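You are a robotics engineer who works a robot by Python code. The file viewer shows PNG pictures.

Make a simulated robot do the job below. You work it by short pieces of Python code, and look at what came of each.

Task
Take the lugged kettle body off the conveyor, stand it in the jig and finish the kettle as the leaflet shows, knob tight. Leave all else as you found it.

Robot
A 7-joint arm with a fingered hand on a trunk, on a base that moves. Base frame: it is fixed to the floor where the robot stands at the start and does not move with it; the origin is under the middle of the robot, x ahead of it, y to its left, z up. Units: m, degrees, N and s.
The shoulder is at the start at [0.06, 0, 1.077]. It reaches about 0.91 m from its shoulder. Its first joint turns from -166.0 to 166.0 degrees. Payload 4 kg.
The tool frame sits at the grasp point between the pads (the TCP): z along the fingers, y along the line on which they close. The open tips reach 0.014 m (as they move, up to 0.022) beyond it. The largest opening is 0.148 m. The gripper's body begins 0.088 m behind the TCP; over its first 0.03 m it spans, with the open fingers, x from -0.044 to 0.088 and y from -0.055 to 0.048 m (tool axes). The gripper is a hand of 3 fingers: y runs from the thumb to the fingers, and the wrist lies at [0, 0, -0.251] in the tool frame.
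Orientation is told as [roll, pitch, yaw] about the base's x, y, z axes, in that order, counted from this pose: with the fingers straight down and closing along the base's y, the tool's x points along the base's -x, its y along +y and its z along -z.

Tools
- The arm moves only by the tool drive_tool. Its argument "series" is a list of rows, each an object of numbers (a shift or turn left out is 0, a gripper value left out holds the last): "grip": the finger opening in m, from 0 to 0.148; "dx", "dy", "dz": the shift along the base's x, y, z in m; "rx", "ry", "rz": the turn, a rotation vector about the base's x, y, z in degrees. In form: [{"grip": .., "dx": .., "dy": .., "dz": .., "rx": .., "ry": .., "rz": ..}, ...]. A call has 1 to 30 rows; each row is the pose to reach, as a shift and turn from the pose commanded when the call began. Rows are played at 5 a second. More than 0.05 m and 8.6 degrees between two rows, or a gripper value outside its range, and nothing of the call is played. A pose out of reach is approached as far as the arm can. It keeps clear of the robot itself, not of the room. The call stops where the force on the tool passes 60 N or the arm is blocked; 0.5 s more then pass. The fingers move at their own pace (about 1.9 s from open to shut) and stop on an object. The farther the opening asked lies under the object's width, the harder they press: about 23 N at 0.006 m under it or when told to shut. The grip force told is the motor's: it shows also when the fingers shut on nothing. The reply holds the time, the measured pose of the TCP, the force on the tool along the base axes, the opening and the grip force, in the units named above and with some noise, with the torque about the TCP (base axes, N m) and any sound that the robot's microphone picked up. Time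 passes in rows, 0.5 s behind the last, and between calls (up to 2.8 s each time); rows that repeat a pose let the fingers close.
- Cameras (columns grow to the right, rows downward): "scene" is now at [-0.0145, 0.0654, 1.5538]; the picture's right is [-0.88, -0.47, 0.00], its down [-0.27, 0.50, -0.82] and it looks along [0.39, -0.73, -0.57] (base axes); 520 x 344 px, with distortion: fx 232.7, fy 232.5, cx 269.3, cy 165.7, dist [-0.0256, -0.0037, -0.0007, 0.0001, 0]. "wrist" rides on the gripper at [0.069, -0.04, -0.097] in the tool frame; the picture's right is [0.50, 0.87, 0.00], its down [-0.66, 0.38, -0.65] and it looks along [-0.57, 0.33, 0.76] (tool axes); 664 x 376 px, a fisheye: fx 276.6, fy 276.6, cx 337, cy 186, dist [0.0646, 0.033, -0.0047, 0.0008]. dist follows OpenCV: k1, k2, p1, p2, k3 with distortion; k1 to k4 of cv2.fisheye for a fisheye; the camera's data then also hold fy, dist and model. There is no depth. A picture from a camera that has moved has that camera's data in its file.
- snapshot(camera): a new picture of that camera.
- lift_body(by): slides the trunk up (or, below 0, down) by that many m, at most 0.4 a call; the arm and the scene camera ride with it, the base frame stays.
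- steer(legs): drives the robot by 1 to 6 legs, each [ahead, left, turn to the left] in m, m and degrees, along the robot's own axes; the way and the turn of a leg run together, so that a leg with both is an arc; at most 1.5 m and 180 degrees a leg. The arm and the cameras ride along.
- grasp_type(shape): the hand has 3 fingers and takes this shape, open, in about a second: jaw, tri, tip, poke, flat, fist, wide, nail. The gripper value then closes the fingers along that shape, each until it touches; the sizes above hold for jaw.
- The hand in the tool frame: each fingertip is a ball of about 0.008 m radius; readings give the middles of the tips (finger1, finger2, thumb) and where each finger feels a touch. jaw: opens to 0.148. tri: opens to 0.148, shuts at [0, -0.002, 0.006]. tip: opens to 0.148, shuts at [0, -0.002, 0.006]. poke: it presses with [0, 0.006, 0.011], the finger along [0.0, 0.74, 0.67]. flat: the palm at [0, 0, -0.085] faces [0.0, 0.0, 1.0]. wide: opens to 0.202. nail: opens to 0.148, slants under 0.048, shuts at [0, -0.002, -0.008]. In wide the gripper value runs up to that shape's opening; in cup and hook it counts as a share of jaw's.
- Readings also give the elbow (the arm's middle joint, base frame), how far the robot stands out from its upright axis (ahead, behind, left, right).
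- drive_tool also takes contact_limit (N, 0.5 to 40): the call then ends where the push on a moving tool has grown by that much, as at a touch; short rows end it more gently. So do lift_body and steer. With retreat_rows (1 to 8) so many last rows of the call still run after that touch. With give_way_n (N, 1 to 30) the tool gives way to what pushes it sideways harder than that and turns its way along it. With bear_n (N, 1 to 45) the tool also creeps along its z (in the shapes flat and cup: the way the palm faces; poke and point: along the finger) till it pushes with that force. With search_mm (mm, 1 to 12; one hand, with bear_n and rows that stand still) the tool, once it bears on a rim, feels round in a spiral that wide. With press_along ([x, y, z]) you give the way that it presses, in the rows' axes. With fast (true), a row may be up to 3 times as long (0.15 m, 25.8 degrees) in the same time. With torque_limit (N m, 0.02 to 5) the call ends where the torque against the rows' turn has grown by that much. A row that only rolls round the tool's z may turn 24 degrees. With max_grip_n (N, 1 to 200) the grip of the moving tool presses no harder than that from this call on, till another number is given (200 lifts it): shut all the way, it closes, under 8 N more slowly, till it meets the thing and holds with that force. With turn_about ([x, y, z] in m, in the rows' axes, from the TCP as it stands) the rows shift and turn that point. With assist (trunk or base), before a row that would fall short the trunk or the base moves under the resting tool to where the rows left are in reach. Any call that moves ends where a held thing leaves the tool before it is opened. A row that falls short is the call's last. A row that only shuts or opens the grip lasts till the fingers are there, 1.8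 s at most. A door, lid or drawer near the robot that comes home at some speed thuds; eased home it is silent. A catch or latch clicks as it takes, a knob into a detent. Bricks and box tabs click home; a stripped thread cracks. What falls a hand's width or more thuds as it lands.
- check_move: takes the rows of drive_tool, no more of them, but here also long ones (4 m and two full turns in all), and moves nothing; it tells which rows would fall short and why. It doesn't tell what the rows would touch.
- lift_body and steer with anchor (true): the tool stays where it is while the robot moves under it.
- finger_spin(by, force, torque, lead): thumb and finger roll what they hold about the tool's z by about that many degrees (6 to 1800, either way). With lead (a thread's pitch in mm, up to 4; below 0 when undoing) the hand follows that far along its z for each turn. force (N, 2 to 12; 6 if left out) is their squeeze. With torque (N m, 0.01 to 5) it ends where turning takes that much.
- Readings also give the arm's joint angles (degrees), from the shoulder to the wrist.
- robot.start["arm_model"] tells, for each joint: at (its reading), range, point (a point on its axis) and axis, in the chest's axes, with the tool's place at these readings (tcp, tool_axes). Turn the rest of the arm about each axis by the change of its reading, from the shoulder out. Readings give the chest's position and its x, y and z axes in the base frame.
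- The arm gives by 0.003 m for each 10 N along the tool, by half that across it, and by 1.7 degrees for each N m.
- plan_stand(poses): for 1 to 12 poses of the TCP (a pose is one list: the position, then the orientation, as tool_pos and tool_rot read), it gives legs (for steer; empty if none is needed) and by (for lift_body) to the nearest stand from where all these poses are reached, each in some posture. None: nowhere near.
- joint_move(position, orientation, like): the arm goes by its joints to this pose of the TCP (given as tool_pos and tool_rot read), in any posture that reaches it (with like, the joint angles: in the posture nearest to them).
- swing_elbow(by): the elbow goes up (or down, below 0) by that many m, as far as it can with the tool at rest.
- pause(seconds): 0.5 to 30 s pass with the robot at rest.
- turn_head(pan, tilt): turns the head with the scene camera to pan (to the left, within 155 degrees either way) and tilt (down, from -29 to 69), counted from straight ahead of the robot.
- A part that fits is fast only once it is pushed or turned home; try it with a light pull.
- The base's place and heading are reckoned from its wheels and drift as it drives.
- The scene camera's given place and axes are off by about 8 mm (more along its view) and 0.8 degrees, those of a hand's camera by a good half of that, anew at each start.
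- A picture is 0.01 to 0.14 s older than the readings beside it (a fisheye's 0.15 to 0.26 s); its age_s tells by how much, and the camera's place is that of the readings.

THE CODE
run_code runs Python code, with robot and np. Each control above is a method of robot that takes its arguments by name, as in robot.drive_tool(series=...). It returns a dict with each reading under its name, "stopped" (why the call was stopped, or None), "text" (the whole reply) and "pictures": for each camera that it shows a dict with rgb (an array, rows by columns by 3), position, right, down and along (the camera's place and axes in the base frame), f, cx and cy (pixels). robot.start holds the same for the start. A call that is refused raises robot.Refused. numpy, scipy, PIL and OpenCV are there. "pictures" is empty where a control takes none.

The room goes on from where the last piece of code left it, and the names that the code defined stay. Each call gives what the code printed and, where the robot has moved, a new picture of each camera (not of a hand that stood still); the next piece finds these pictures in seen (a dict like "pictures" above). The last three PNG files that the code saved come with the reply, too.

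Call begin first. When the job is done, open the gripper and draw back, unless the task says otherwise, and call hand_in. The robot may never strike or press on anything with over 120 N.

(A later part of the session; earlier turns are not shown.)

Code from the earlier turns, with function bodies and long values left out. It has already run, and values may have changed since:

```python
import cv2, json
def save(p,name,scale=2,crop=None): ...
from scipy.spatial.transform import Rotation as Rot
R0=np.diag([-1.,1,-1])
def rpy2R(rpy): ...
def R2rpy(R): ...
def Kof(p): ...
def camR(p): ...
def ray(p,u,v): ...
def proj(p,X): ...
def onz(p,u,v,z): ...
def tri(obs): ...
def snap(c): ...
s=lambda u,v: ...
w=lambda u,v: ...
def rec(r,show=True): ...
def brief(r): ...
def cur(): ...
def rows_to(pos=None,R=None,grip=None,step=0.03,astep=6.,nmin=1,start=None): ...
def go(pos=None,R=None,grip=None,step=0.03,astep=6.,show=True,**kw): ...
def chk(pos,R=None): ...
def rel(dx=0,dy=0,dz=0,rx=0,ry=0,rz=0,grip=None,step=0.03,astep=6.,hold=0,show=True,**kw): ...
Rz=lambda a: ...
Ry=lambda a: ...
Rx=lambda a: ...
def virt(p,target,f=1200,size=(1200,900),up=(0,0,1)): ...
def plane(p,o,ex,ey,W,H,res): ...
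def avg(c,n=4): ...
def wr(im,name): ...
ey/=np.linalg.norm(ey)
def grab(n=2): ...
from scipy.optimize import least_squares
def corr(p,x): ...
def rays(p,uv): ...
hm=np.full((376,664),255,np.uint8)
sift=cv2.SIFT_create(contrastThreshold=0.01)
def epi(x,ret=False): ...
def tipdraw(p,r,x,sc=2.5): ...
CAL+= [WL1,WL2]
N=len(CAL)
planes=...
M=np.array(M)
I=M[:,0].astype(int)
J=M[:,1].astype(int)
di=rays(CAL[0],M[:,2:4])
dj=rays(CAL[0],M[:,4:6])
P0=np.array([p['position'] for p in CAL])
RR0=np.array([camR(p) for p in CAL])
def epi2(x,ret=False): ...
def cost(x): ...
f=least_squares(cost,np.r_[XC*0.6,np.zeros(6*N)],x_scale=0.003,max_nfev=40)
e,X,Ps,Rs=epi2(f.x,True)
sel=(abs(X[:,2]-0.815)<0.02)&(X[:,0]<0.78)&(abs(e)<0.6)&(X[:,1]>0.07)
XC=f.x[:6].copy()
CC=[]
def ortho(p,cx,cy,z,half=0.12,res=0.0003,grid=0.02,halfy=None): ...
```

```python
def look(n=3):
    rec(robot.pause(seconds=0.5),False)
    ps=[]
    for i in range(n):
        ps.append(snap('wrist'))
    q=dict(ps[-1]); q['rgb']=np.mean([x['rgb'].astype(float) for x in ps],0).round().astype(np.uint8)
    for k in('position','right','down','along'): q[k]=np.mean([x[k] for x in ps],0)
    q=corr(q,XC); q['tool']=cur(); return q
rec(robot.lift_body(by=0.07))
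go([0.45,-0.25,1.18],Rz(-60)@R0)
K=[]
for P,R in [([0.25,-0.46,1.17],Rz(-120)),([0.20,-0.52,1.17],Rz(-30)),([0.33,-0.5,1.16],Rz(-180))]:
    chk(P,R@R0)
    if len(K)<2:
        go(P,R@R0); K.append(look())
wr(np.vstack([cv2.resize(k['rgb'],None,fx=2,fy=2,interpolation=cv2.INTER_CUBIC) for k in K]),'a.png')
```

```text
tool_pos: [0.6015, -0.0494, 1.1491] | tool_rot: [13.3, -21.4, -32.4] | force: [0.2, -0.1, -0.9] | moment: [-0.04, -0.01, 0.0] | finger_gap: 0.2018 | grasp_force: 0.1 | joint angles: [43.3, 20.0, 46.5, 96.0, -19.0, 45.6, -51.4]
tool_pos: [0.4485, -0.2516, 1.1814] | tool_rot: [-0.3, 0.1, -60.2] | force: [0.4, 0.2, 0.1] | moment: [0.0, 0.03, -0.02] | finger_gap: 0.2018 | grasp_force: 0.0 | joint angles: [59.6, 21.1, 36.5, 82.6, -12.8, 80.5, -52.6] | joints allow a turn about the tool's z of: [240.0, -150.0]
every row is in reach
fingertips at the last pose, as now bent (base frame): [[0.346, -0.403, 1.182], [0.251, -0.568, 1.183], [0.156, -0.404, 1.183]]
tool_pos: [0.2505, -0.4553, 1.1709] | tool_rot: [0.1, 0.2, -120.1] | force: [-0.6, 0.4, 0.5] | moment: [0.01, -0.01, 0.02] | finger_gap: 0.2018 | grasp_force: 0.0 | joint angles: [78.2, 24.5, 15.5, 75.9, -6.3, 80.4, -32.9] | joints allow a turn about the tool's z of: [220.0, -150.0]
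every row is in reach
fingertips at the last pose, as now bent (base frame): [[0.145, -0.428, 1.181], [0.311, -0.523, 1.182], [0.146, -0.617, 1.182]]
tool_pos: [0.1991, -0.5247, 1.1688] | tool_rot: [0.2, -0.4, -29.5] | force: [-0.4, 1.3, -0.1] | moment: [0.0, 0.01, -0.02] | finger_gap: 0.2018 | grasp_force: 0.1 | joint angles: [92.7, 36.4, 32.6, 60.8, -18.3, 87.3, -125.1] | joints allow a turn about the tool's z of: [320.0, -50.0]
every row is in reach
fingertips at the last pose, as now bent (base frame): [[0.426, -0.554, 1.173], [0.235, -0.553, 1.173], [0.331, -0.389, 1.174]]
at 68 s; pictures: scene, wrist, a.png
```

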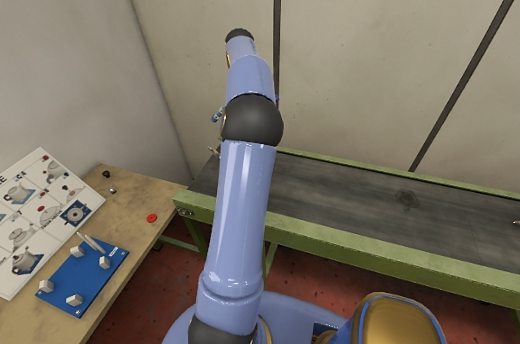

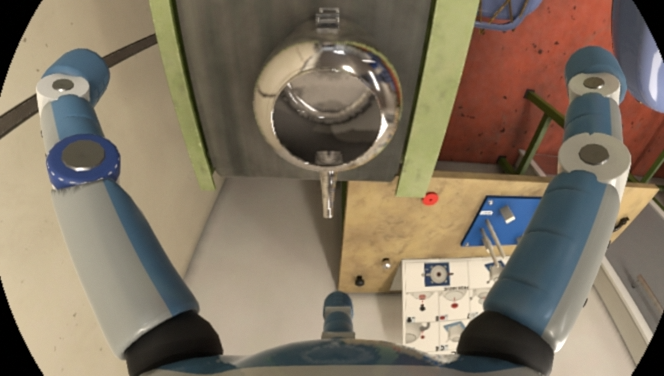

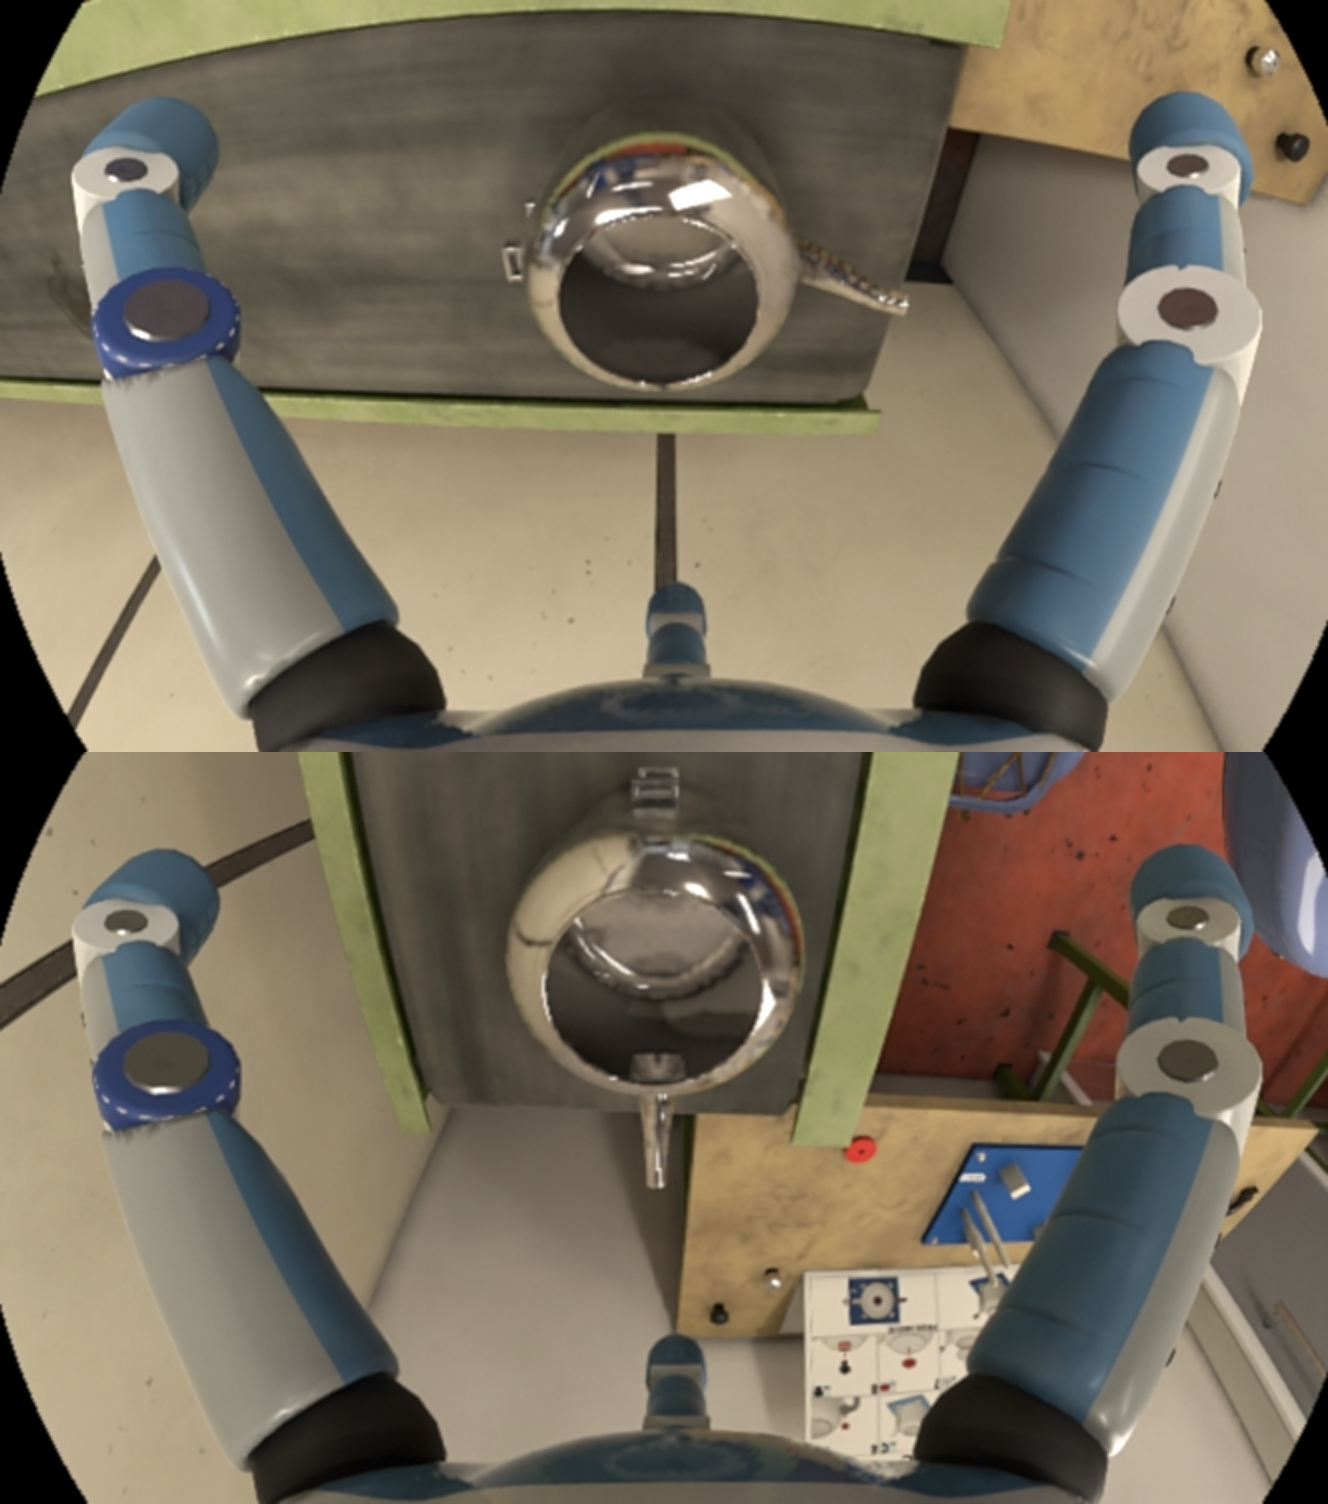

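```python
def zoom(p,box,sc=5,grid=20):
    x0,y0,x1,y1=box
    im=cv2.resize(np.ascontiguousarray(p['rgb'][y0:y1,x0:x1]),None,fx=sc,fy=sc,interpolation=cv2.INTER_CUBIC)
    if grid:
        for u in range(-(-x0//grid)*grid,x1,grid):
            uu=int((u-x0+.5)*sc-.5); cv2.putText(im,str(u),(uu-12,12),0,0.45,(255,255,0),1)
            for v in range(-(-y0//grid)*grid,y1,grid): cv2.drawMarker(im,(uu,int((v-y0+.5)*sc-.5)),(0,255,0),cv2.MARKER_CROSS,7,1)
        for v in range(-(-y0//grid)*grid,y1,grid): cv2.putText(im,str(v),(0,int((v-y0+.5)*sc)+4),0,0.45,(255,255,0),1)
    return im
def overlay(im,p,box,sc,pts,col=(255,0,0),line=True):
    uv=((proj(p,pts)-box[:2]+.5)*sc-.5)
    if line: cv2.polylines(im,[(uv*16).round().astype(np.int32)],False,col,1,cv2.LINE_AA,4)
    else:
        for q in uv: cv2.drawMarker(im,(int(round(q[0])),int(round(q[1]))),col,cv2.MARKER_TILTED_CROSS,9,1)
    return im
def circ(c,r,n=60,ax=(0,0,1)):
    ax=np.array(ax,float);ax/=np.linalg.norm(ax); a=np.cross(ax,[1,0,0]) if abs(ax[0])<.9 else np.cross(ax,[0,1,0]); a/=np.linalg.norm(a); b=np.cross(ax,a)
    t=np.linspace(0,2*np.pi,n)[:,None]; return np.array(c)+r*(np.cos(t)*a+np.sin(t)*b)
def fitcirc(obs,x0):
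    def res(x):
        o=[]
        for p,pts in obs:
            for u,v in pts:
                X=onz(p,u,v,x[2]); o.append(np.hypot(X[0]-x[0],X[1]-x[1])-x[3])
        return np.array(o)
    f=least_squares(res,x0); return f.x.round(4),f.fun.round(4)
h=lambda L,oy=0:[((u+.5)/2-.5,(v-oy+.5)/2-.5) for u,v in L]
kc,rs=fitcirc([(K[0],h([(559,300),(660,214),(758,300),(660,383),(590,237),(730,238),(590,362),(730,360)])),(K[1],h([(546,990),(654,893),(764,990),(580,918),(730,920),(585,1060),(725,1060)],752))],[0.24,-0.535,1.04,0.045])
print(kc,rs)
print('spout',tri([(K[0],*h([(905,303)])[0]),(K[1],*h([(655,1185)],752)[0])]))
b0=(240,40,470,210);b1=(240,0,420,230)
wr(overlay(zoom(K[0],b0,6),K[0],b0,6,circ(kc[:3],kc[3])),'a.png')
wr(overlay(zoom(K[1],b1,6),K[1],b1,6,circ(kc[:3],kc[3])),'b.png')
```

```text
[ 0.2424 -0.5324  1.0523  0.0482] [-0.0007  0.0003 -0.      0.0005 -0.0004  0.0011  0.0012  0.0012 -0.0005
 -0.0003  0.0005 -0.0003  0.0003 -0.0014 -0.0014]
spout (array([ 0.3695, -0.5342,  1.0453]), [0.0004, 0.0004])
at 68 s; pictures: a.png, b.png
```

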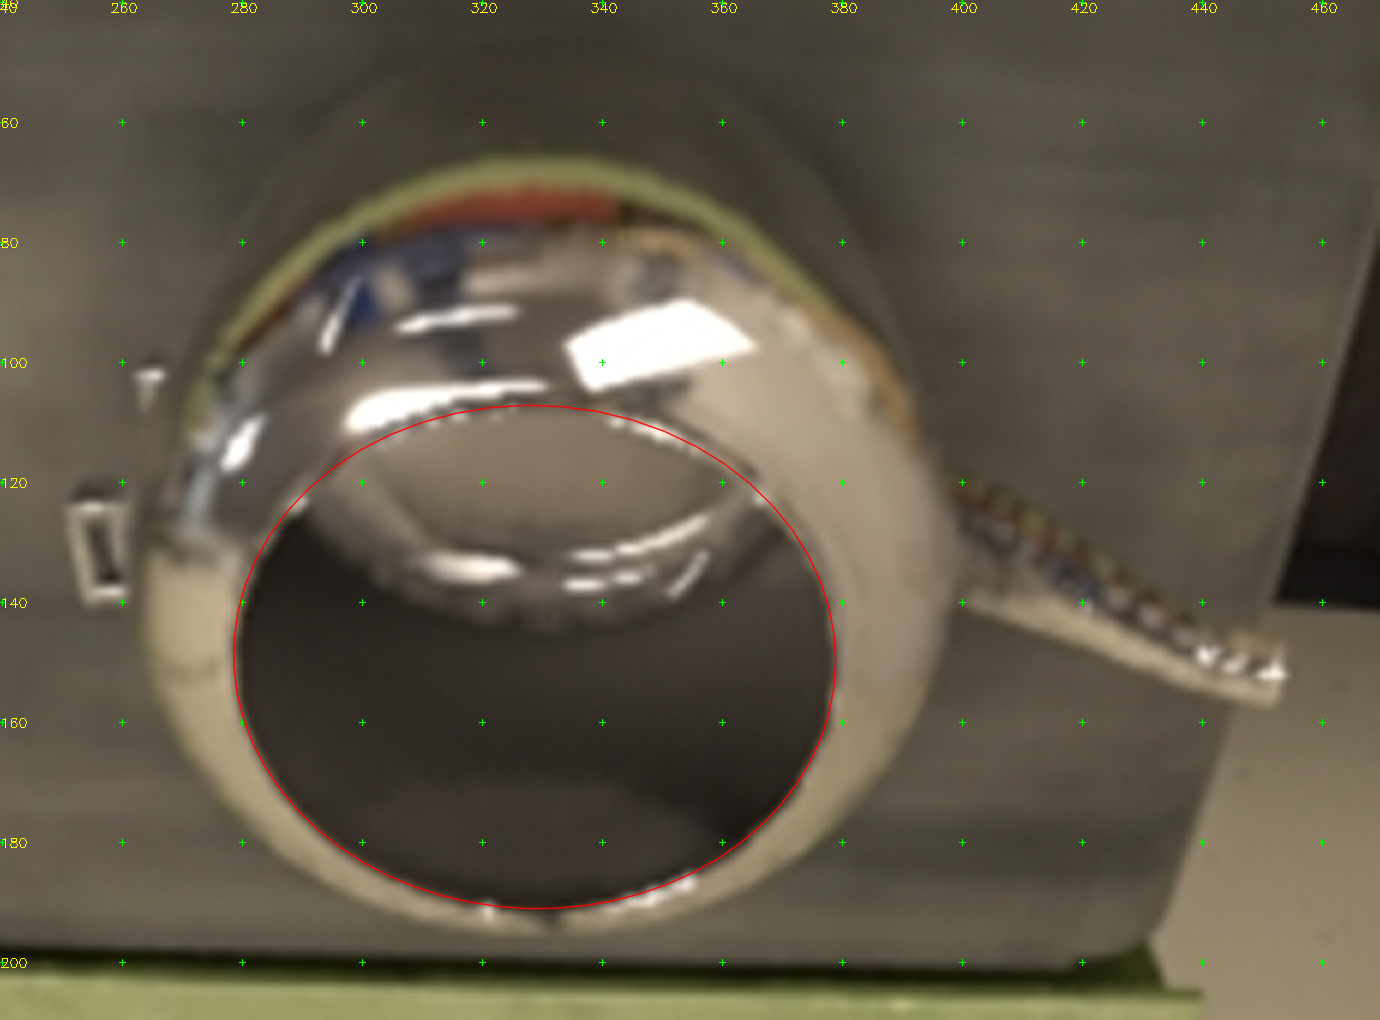

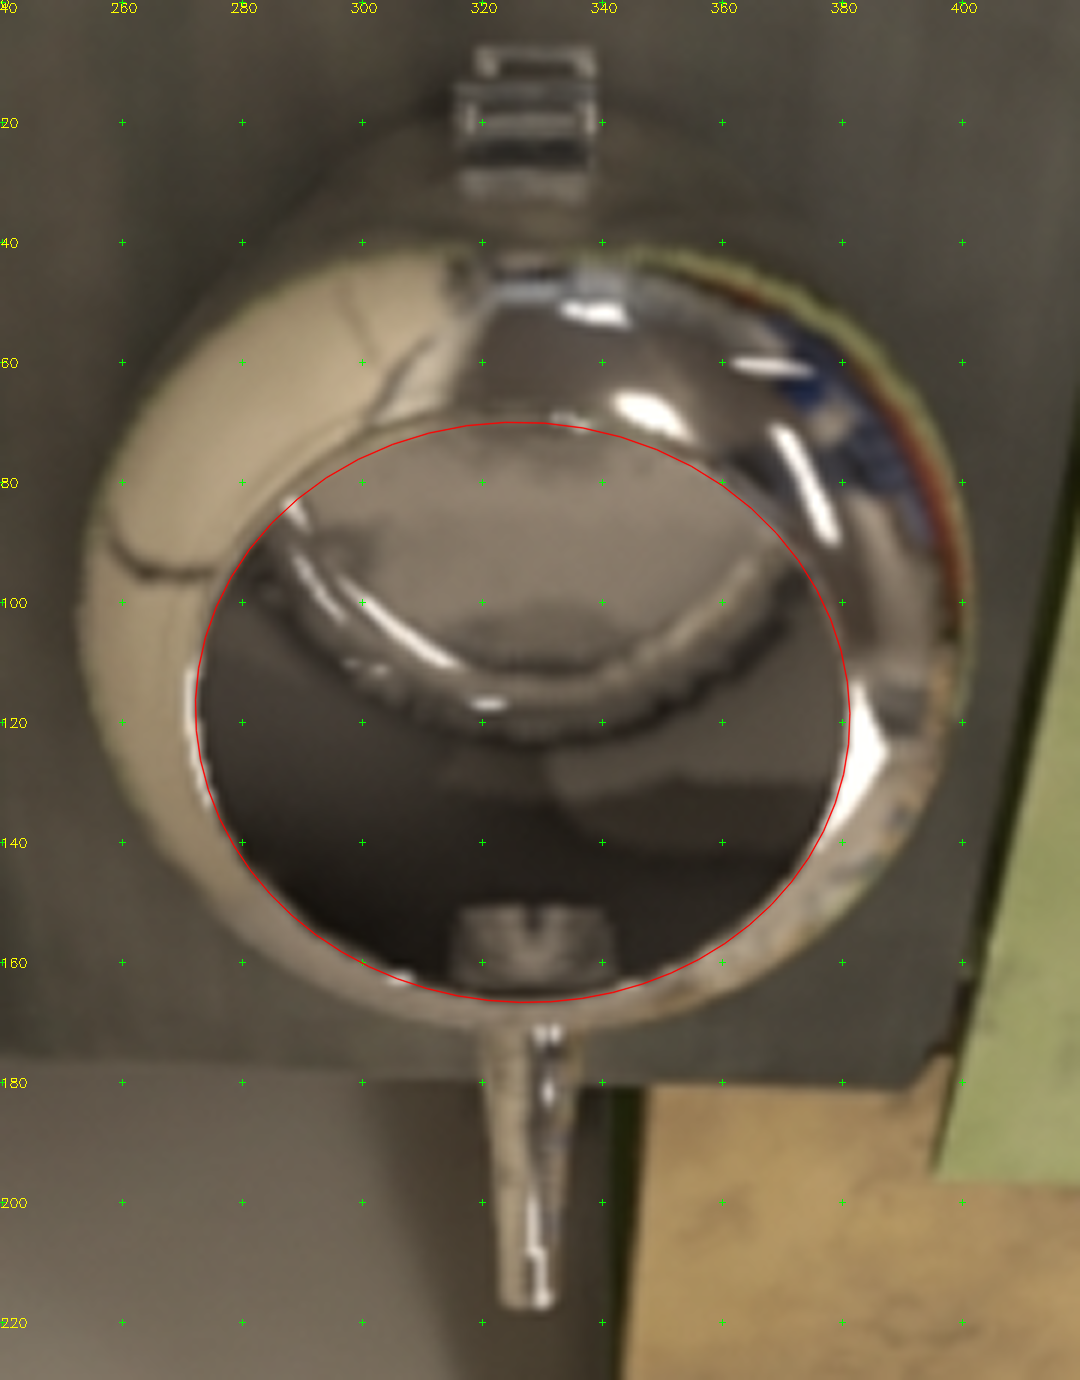

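```python
def tool_ray(p,P,R,u,v):
    o,d=ray(p,u,v); return R.T@(o-P),R.T@d
p=corr(robot.start['pictures']['wrist'],XC);P,R=np.array(robot.start['tool_pos']),rpy2R(robot.start['tool_rot'])
for nm,pp,PP,RR,L in(('jaw',p,P,R,[(136.5,149),(155,87.5),(95+40,345),(170,320)]),('wide',K[1],*K[1]['tool'],[(83,154),(62.5,84),(170,335)])):
    for u,v in L:
        o,d=tool_ray(pp,PP,RR,u,v); print(nm,(o+d*(0.012-o[0])/d[0]).round(4))
Rs_=Rx(-42)@Rz(-120)@R0
print(Rs_[:,2]); chk([0.25,-0.37,1.07],Rs_)
```

```text
jaw [ 0.012  -0.0648 -0.0503]
jaw [ 0.012  -0.0759 -0.0215]
jaw [ 0.012  -0.0446 -0.0914]
jaw [ 0.012  -0.0406 -0.0856]
wide [ 0.012  -0.0715 -0.0597]
wide [ 0.012  -0.0947 -0.04  ]
wide [ 0.012  -0.0374 -0.0887]
[ 0.         -0.66913061 -0.74314483]
every row is in reach
fingertips at the last pose, as now bent (base frame): [[0.346, -0.32, 1.043], [0.25, -0.443, 1.154], [0.157, -0.319, 1.044]]
at 68 s; pictures: scene, wrist
```

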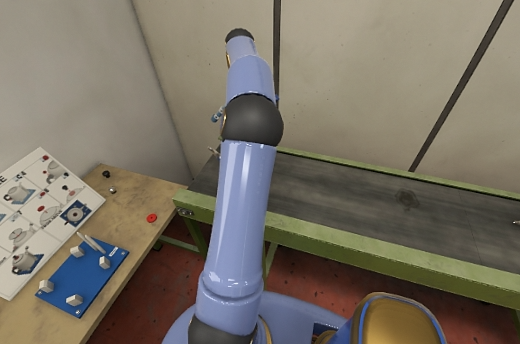

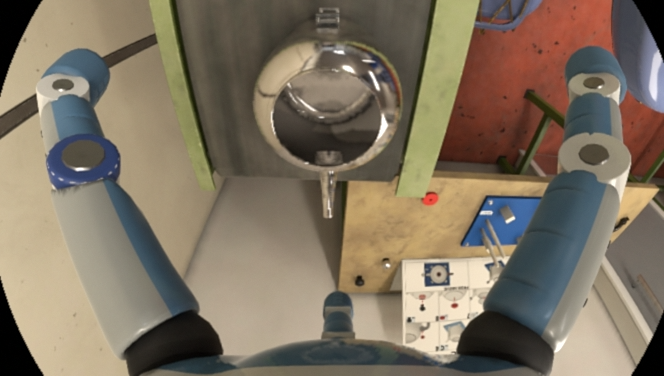

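```python
go([0.25,-0.42,1.16],Rx(-10)@Rz(-120)@R0,show=False)
go([0.25,-0.385,1.07],Rx(-35)@Rz(-120)@R0)
K.append(look())
im=plane(K[2],[0.40,-0.5324,1.09],[-1,0,0],[0,0,-1],1400,1100,0.0002).copy()
for x in np.arange(0.14,0.401,0.02):
    u=int((0.40-x)/0.0002); cv2.putText(im,'%.2f'%x,(u-15,14),0,0.5,(255,0,0),1)
    for z in np.arange(0.88,1.09,0.02):
        v=int((1.09-z)/0.0002); cv2.drawMarker(im,(u,v),(0,255,0),cv2.MARKER_CROSS,9,1); cv2.putText(im,'%.2f'%z,(0,v),0,0.5,(255,0,0),1)
wr(im,'a.png')
```

```text
tool_pos: [0.2491, -0.3834, 1.0716] | tool_rot: [19.3, -29.5, -125.2] | force: [-0.1, 1.3, -0.2] | moment: [0.0, 0.0, -0.04] | finger_gap: 0.2018 | grasp_force: 0.0 | joint angles: [68.0, 3.1, 16.6, 132.4, -55.0, 26.8, 24.9] | joints allow a turn about the tool's z of: [140.0, -200.0]
at 74 s; pictures: scene, wrist, a.png
```

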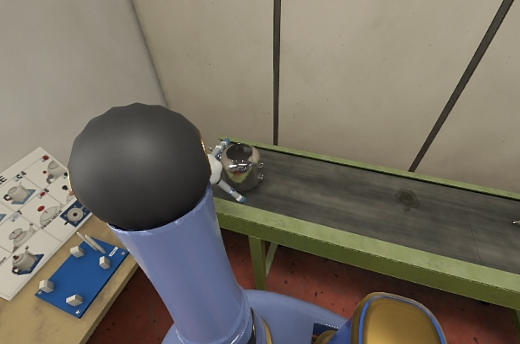

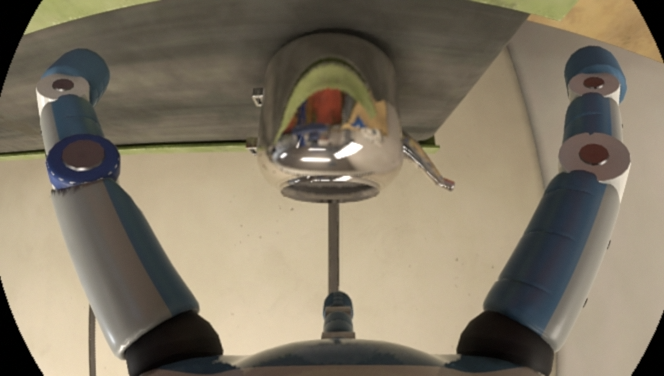

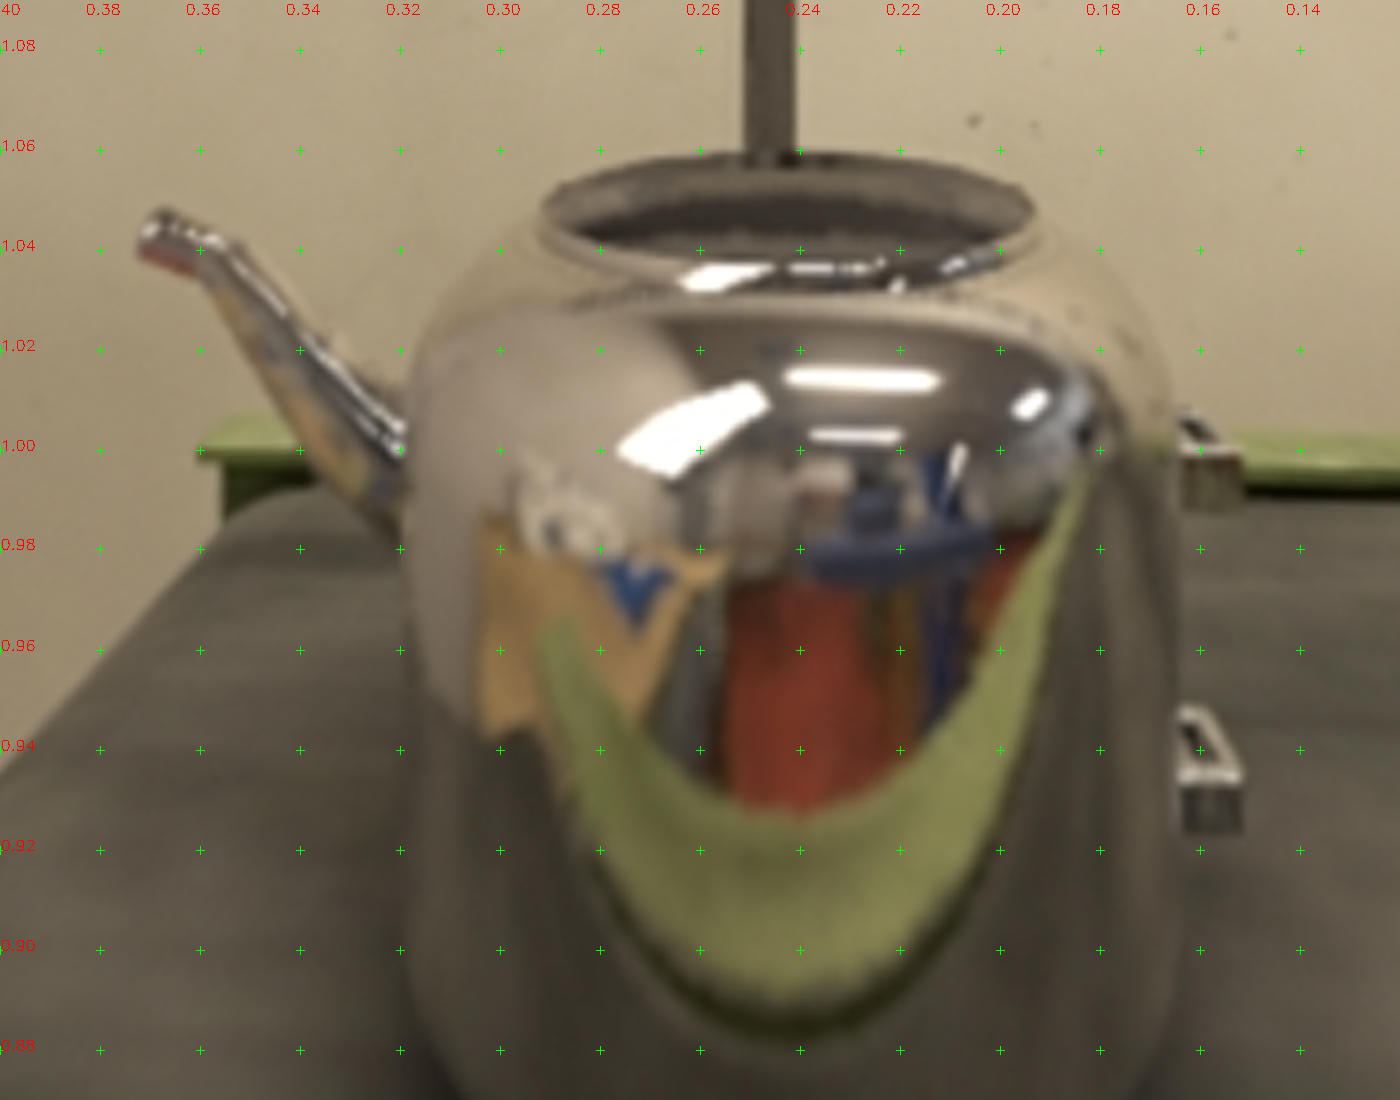

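```python
def ony(p,u,v,y):
    o,d=ray(p,u,v); return o+d*(y-o[1])/d[1]
def onx(p,u,v,x):
    o,d=ray(p,u,v); return o+d*(x-o[0])/d[0]
print(ony(K[2],325,31,-0.5324+0.068))
go([0.25,-0.44,1.14],Rx(-10)@Rz(-120)@R0,show=False)
Rk=Rz(-120.8)@R0
go([0.2424,-0.5324,1.12],Rk,show=False)
go([0.2424,-0.5324,1.08],Rk)
p=look();K.append(p)
b=(180,0,490,300)
im=zoom(p,b,4); overlay(im,p,b,4,circ([0.2424,-0.5324,1.0495],0.0485)); wr(im,'a.png')
```

```text
[ 0.23920019 -0.4644      0.9062597 ]
tool_pos: [0.242, -0.5305, 1.0781] | tool_rot: [0.3, -0.1, -120.9] | force: [-0.1, 0.8, -0.7] | moment: [0.0, 0.0, 0.03] | finger_gap: 0.2018 | grasp_force: 0.0 | joint angles: [81.3, 40.1, 18.0, 67.4, -11.9, 73.9, -33.1] | joints allow a turn about the tool's z of: [230.0, -160.0]
at 78 s; pictures: scene, wrist, a.png
```

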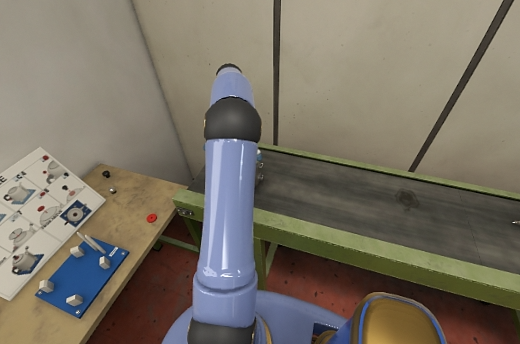

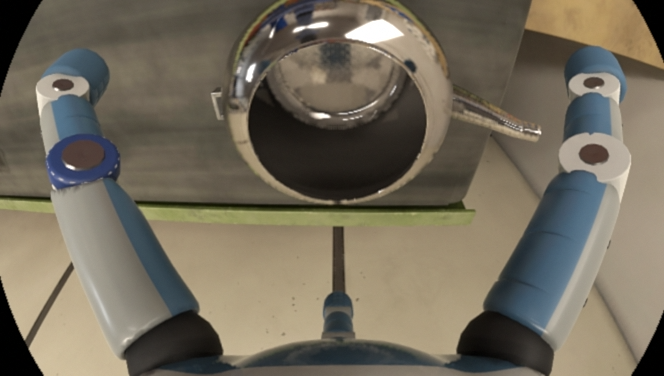

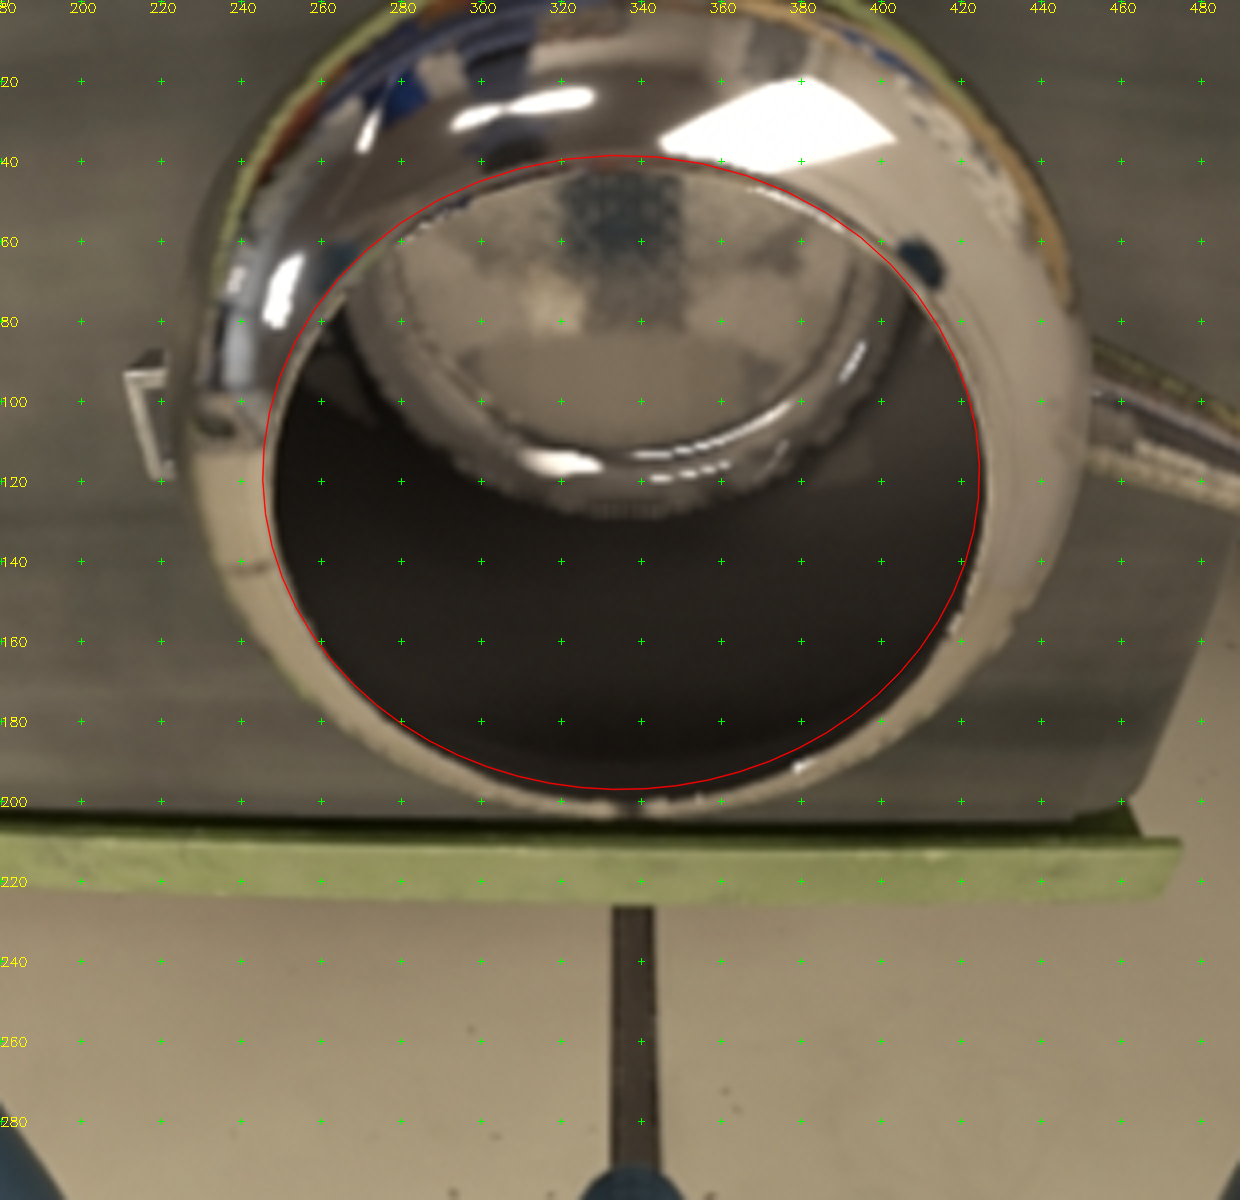

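```python
go([0.2432,-0.5338,1.005],Rk,step=0.01,contact_limit=5)
r=rel(grip=0.165,hold=2)
print(r['text'])
r=rel(grip=0.13,hold=4,max_grip_n=10)
print(r['text'])
```

```text
tool_pos: [0.2436, -0.5345, 1.0051] | tool_rot: [0.2, -0.1, -120.4] | force: [-0.3, 0.5, 0.6] | moment: [0.0, -0.02, 0.03] | finger_gap: 0.2018 | grasp_force: 0.1 | joint angles: [82.0, 44.5, 18.5, 73.0, -14.2, 64.4, -31.9] | joints allow a turn about the tool's z of: [240.0, -160.0]
tool_pos: [0.2437, -0.5344, 1.0055] | tool_rot: [0.3, -0.2, -120.4] | force: [0.0, 0.0, -0.3] | mean force: [0.0, -0.02, -0.07] | moment: [0.01, 0.01, -0.02] | finger_gap: 0.1619 | grasp_force: 0.0 | joint angles: [82.0, 44.4, 18.5, 73.1, -14.2, 64.4, -31.9] | joints allow a turn about the tool's z of: [240.0, -160.0]
time: 82.8
tool_pos: [0.2437, -0.5344, 1.0055]
tool_rot: [0.3, -0.2, -120.4]
force: [0.0, 0.0, -0.3]
mean force: [0.0, -0.02, -0.07]
moment: [0.01, 0.01, -0.02]
finger_gap: 0.1619
grasp_force: 0.0
shape: wide
fingertips: [[0.0786, 0.0447, 0.0002], [-0.0785, 0.0449, 0.002], [0.0004, -0.0907, 0.0011]]
joint angles: [82.0, 44.4, 18.5, 73.1, -14.2, 64.4, -31.9]
elbow: [0.1077, -0.2538, 1.3642]
joints allow a turn about the tool's z of: [240.0, -160.0]
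trunk travel left (down, up): [-0.582, 0.008]
robot x, y, heading: [-0.0019, -0.0027, -0.3]
stands out: [0.334, 0.285, 0.34, 0.634]
chest position: [-0.0005, 0.0003, 1.1461]
chest axes: [[1.0, 0.0, 0.0], [0.0, 1.0, 0.0001], [0.0, -0.0001, 1.0]]
head pan, tilt: [-74.9, 45.0]
tool_pos: [0.244, -0.5336, 1.006] | tool_rot: [0.4, -0.1, -120.5] | force: [1.0, -1.2, 1.0] | mean force: [0.15, -0.2, 1.4] | moment: [-0.04, -0.06, -0.03] | finger_gap: 0.1434 | grasp_force: 9.6 | touch: [[0.0643, 0.0368, -0.0023], [-0.0631, 0.0356, -0.0019], [-0.0004, -0.0699, -0.0277]] | joint angles: [82.1, 44.3, 18.6, 73.1, -14.1, 64.3, -32.0] | joints allow a turn about the tool's z of: [240.0, -160.0]
time: 84.5
tool_pos: [0.244, -0.5336, 1.006]
tool_rot: [0.4, -0.1, -120.5]
force: [1.0, -1.2, 1.0]
mean force: [0.15, -0.2, 1.4]
moment: [-0.04, -0.06, -0.03]
finger_gap: 0.1434
grasp_force: 9.6
shape: wide
fingertips: [[0.0685, 0.039, 0.0065], [-0.0695, 0.0397, 0.0063], [-0.0007, -0.0824, 0.0055]]
touch: [[0.0643, 0.0368, -0.0023], [-0.0631, 0.0356, -0.0019], [-0.0004, -0.0699, -0.0277]]
joint angles: [82.1, 44.3, 18.6, 73.1, -14.1, 64.3, -32.0]
elbow: [0.1071, -0.2573, 1.3634]
joints allow a turn about the tool's z of: [240.0, -160.0]
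trunk travel left (down, up): [-0.582, 0.008]
robot x, y, heading: [-0.0019, -0.0027, -0.3]
stands out: [0.325, 0.285, 0.341, 0.623]
chest position: [-0.0005, 0.0003, 1.1461]
chest axes: [[1.0, 0.0, 0.0], [0.0, 1.0, 0.0], [0.0, 0.0, 1.0]]
head pan, tilt: [-74.9, 45.0]
at 85 s; pictures: scene, wrist
```

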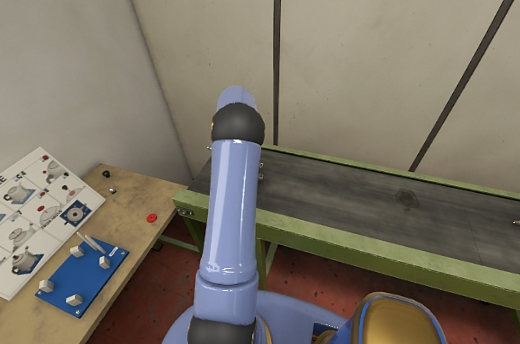

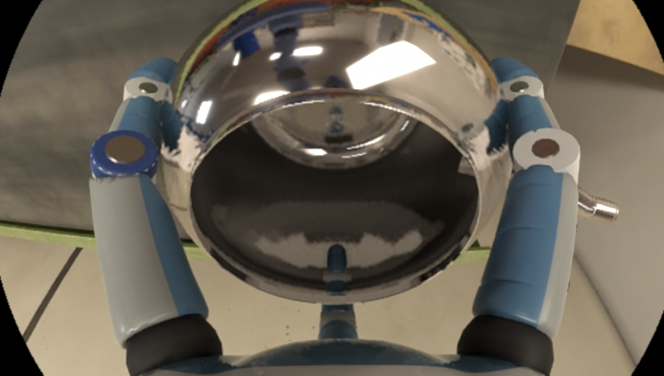

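```python
r=rel(grip=0.125,hold=3,max_grip_n=25); print(r['fingertips'])
r=rel(dz=0.02,step=0.004,hold=3); print(r['fingertips'])
```

```text
tool_pos: [0.2438, -0.5335, 1.0061] | tool_rot: [0.4, -0.1, -120.4] | force: [0.1, 0.2, 2.4] | mean force: [1.02, -0.41, 2.25] | moment: [-0.03, -0.06, -0.01] | finger_gap: 0.1423 | grasp_force: 23.0 | touch: [[0.064, 0.0361, -0.001], [-0.063, 0.0368, -0.0012], [-0.0001, -0.0753, -0.0035]] | joint angles: [82.0, 44.4, 18.6, 73.1, -14.1, 64.4, -32.0] | joints allow a turn about the tool's z of: [240.0, -160.0]
[[0.068, 0.0391, 0.0058], [-0.0676, 0.0375, 0.0062], [-0.0006, -0.0808, 0.0052]]
tool_pos: [0.2454, -0.5354, 1.0251] | tool_rot: [0.2, -0.1, -120.5] | force: [-0.4, 0.0, -3.3] | mean force: [-0.23, 0.32, -3.62] | moment: [-0.02, 0.0, 0.01] | finger_gap: 0.1424 | grasp_force: 22.8 | touch: [[0.0639, 0.0363, -0.0013], [-0.0627, 0.0352, -0.0019], [-0.0001, -0.0758, -0.0038]] | joint angles: [81.7, 43.4, 18.6, 71.3, -13.7, 67.1, -32.2] | joints allow a turn about the tool's z of: [230.0, -160.0]
[[0.0676, 0.038, 0.0057], [-0.0676, 0.0375, 0.0062], [0.0006, -0.0821, 0.0052]]
at 87 s; pictures: scene, wrist
```

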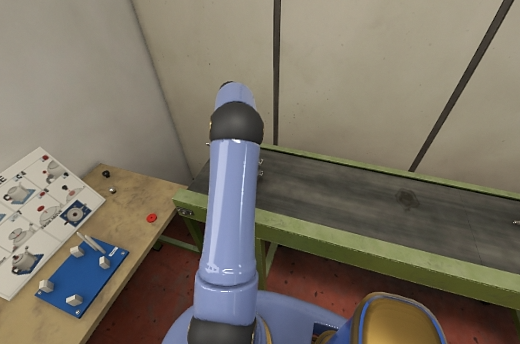

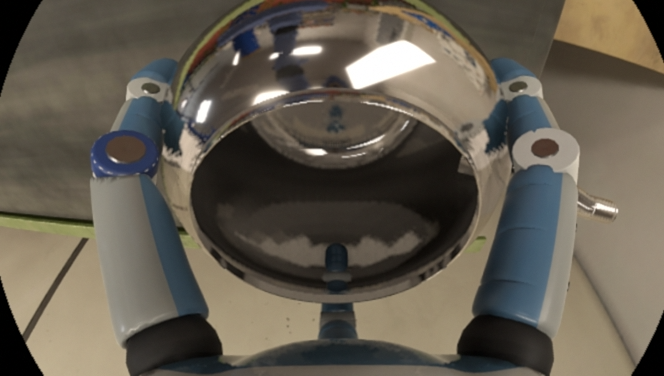

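```python
HK0=look()
rel(dz=0.085,step=0.012)
Rj=Rz(-120.5-91.3)@R0
go([0.42,-0.30,1.11],Rz(-165)@R0,step=0.02,astep=4)
chk([0.6445,-0.0437,1.09],Rj)
go([0.6445,-0.0437,1.09],Rj,step=0.02,astep=4)
rec(robot.turn_head(pan=-15,tilt=45),False)
HK1=look(); S1=avg('scene',3)
wr(zoom(S1,(150,60,380,260),5),'a.png')
```

```text
tool_pos: [0.245, -0.5343, 1.1093] | tool_rot: [0.3, -0.1, -120.5] | force: [0.0, -0.1, -4.2] | moment: [0.0, 0.02, 0.0] | finger_gap: 0.1424 | grasp_force: 22.8 | touch: [[0.0647, 0.0367, -0.0013], [-0.0635, 0.0347, -0.0006], [-0.0003, -0.0765, -0.0032]] | joint angles: [81.0, 39.8, 18.7, 62.3, -12.0, 79.4, -33.8] | joints allow a turn about the tool's z of: [220.0, -150.0]
tool_pos: [0.4196, -0.3017, 1.1093] | tool_rot: [-0.1, -0.1, -165.2] | force: [-0.6, -0.5, -3.7] | moment: [-0.03, 0.0, 0.0] | finger_gap: 0.1424 | grasp_force: 23.5 | touch: [[0.0643, 0.0351, -0.0013], [-0.0629, 0.0342, -0.0008], [-0.0003, -0.0758, -0.0032]] | joint angles: [52.7, 21.9, 16.9, 90.7, -6.6, 68.6, 40.5] | joints allow a turn about the tool's z of: [140.0, -250.0]
every row is in reach
fingertips at the last pose, as now bent (base frame): [[0.683, -0.111, 1.086], [0.567, -0.039, 1.085], [0.688, 0.028, 1.087]]
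tool_pos: [0.644, -0.0411, 1.0929] | tool_rot: [-0.1, 0.0, 148.6] | force: [0.1, -0.6, -4.2] | moment: [0.07, 0.03, 0.02] | finger_gap: 0.1424 | grasp_force: 23.0 | touch: [[0.0647, 0.0363, -0.0019], [-0.0628, 0.0352, -0.0006], [0.0006, -0.0765, -0.0027]] | joint angles: [9.8, 44.3, 11.7, 56.2, -8.1, 80.1, 121.4] | joints allow a turn about the tool's z of: [60.0, -310.0]
at 100 s; pictures: scene, wrist, a.png
```

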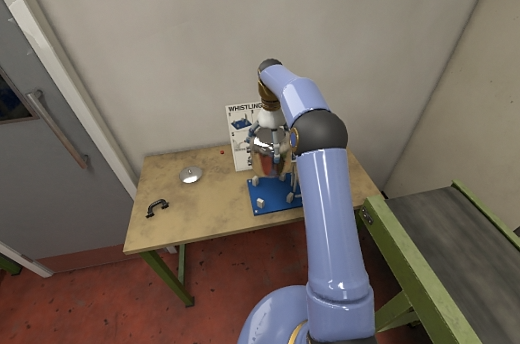

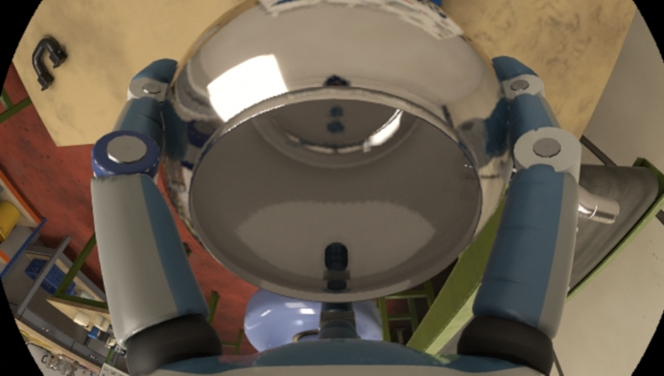

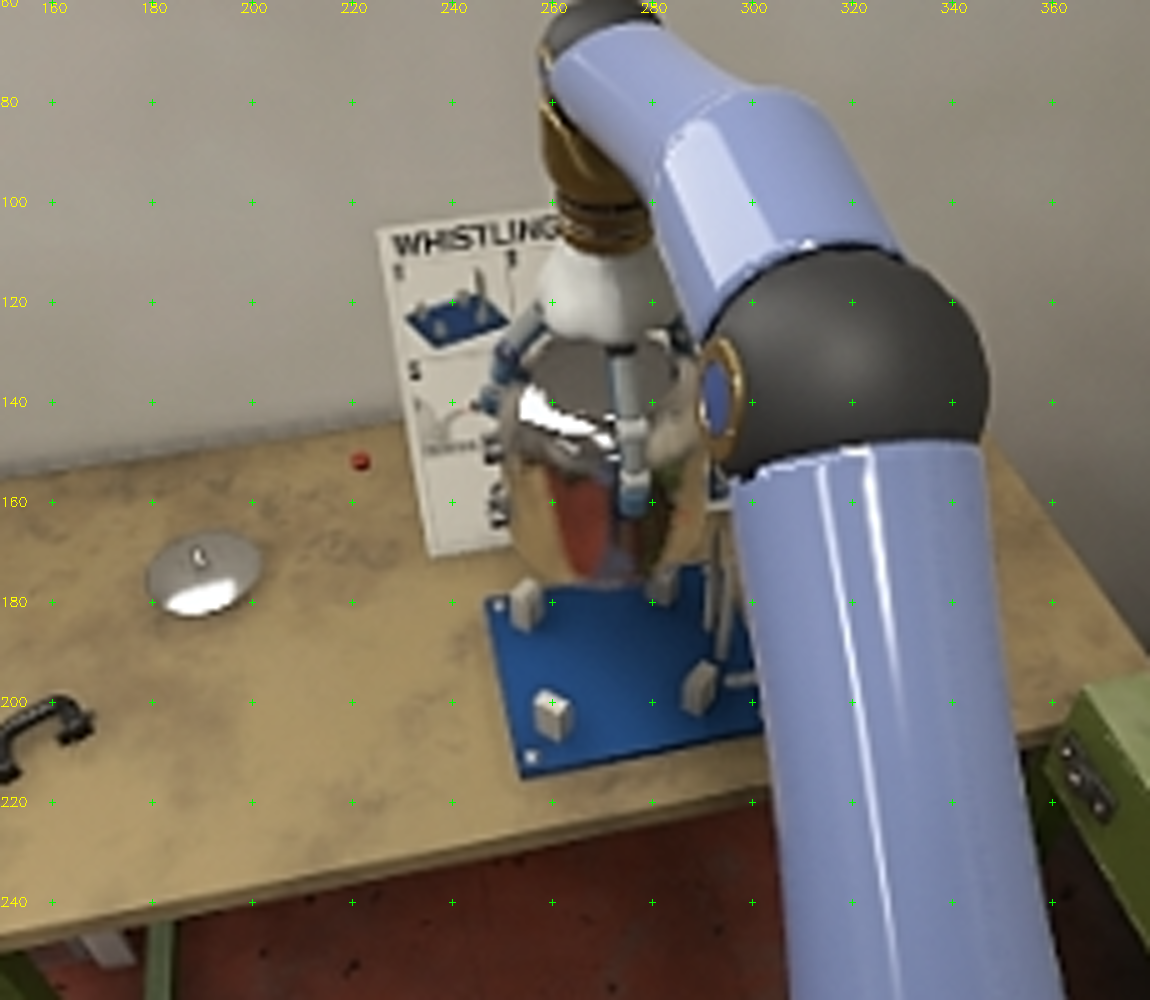

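```python
b=(170,60,640,320)
wr(zoom(HK0,b,3.5),'a.png'); wr(zoom(HK1,b,3.5),'b.png')
```

```text
at 100 s; pictures: a.png, b.png
```

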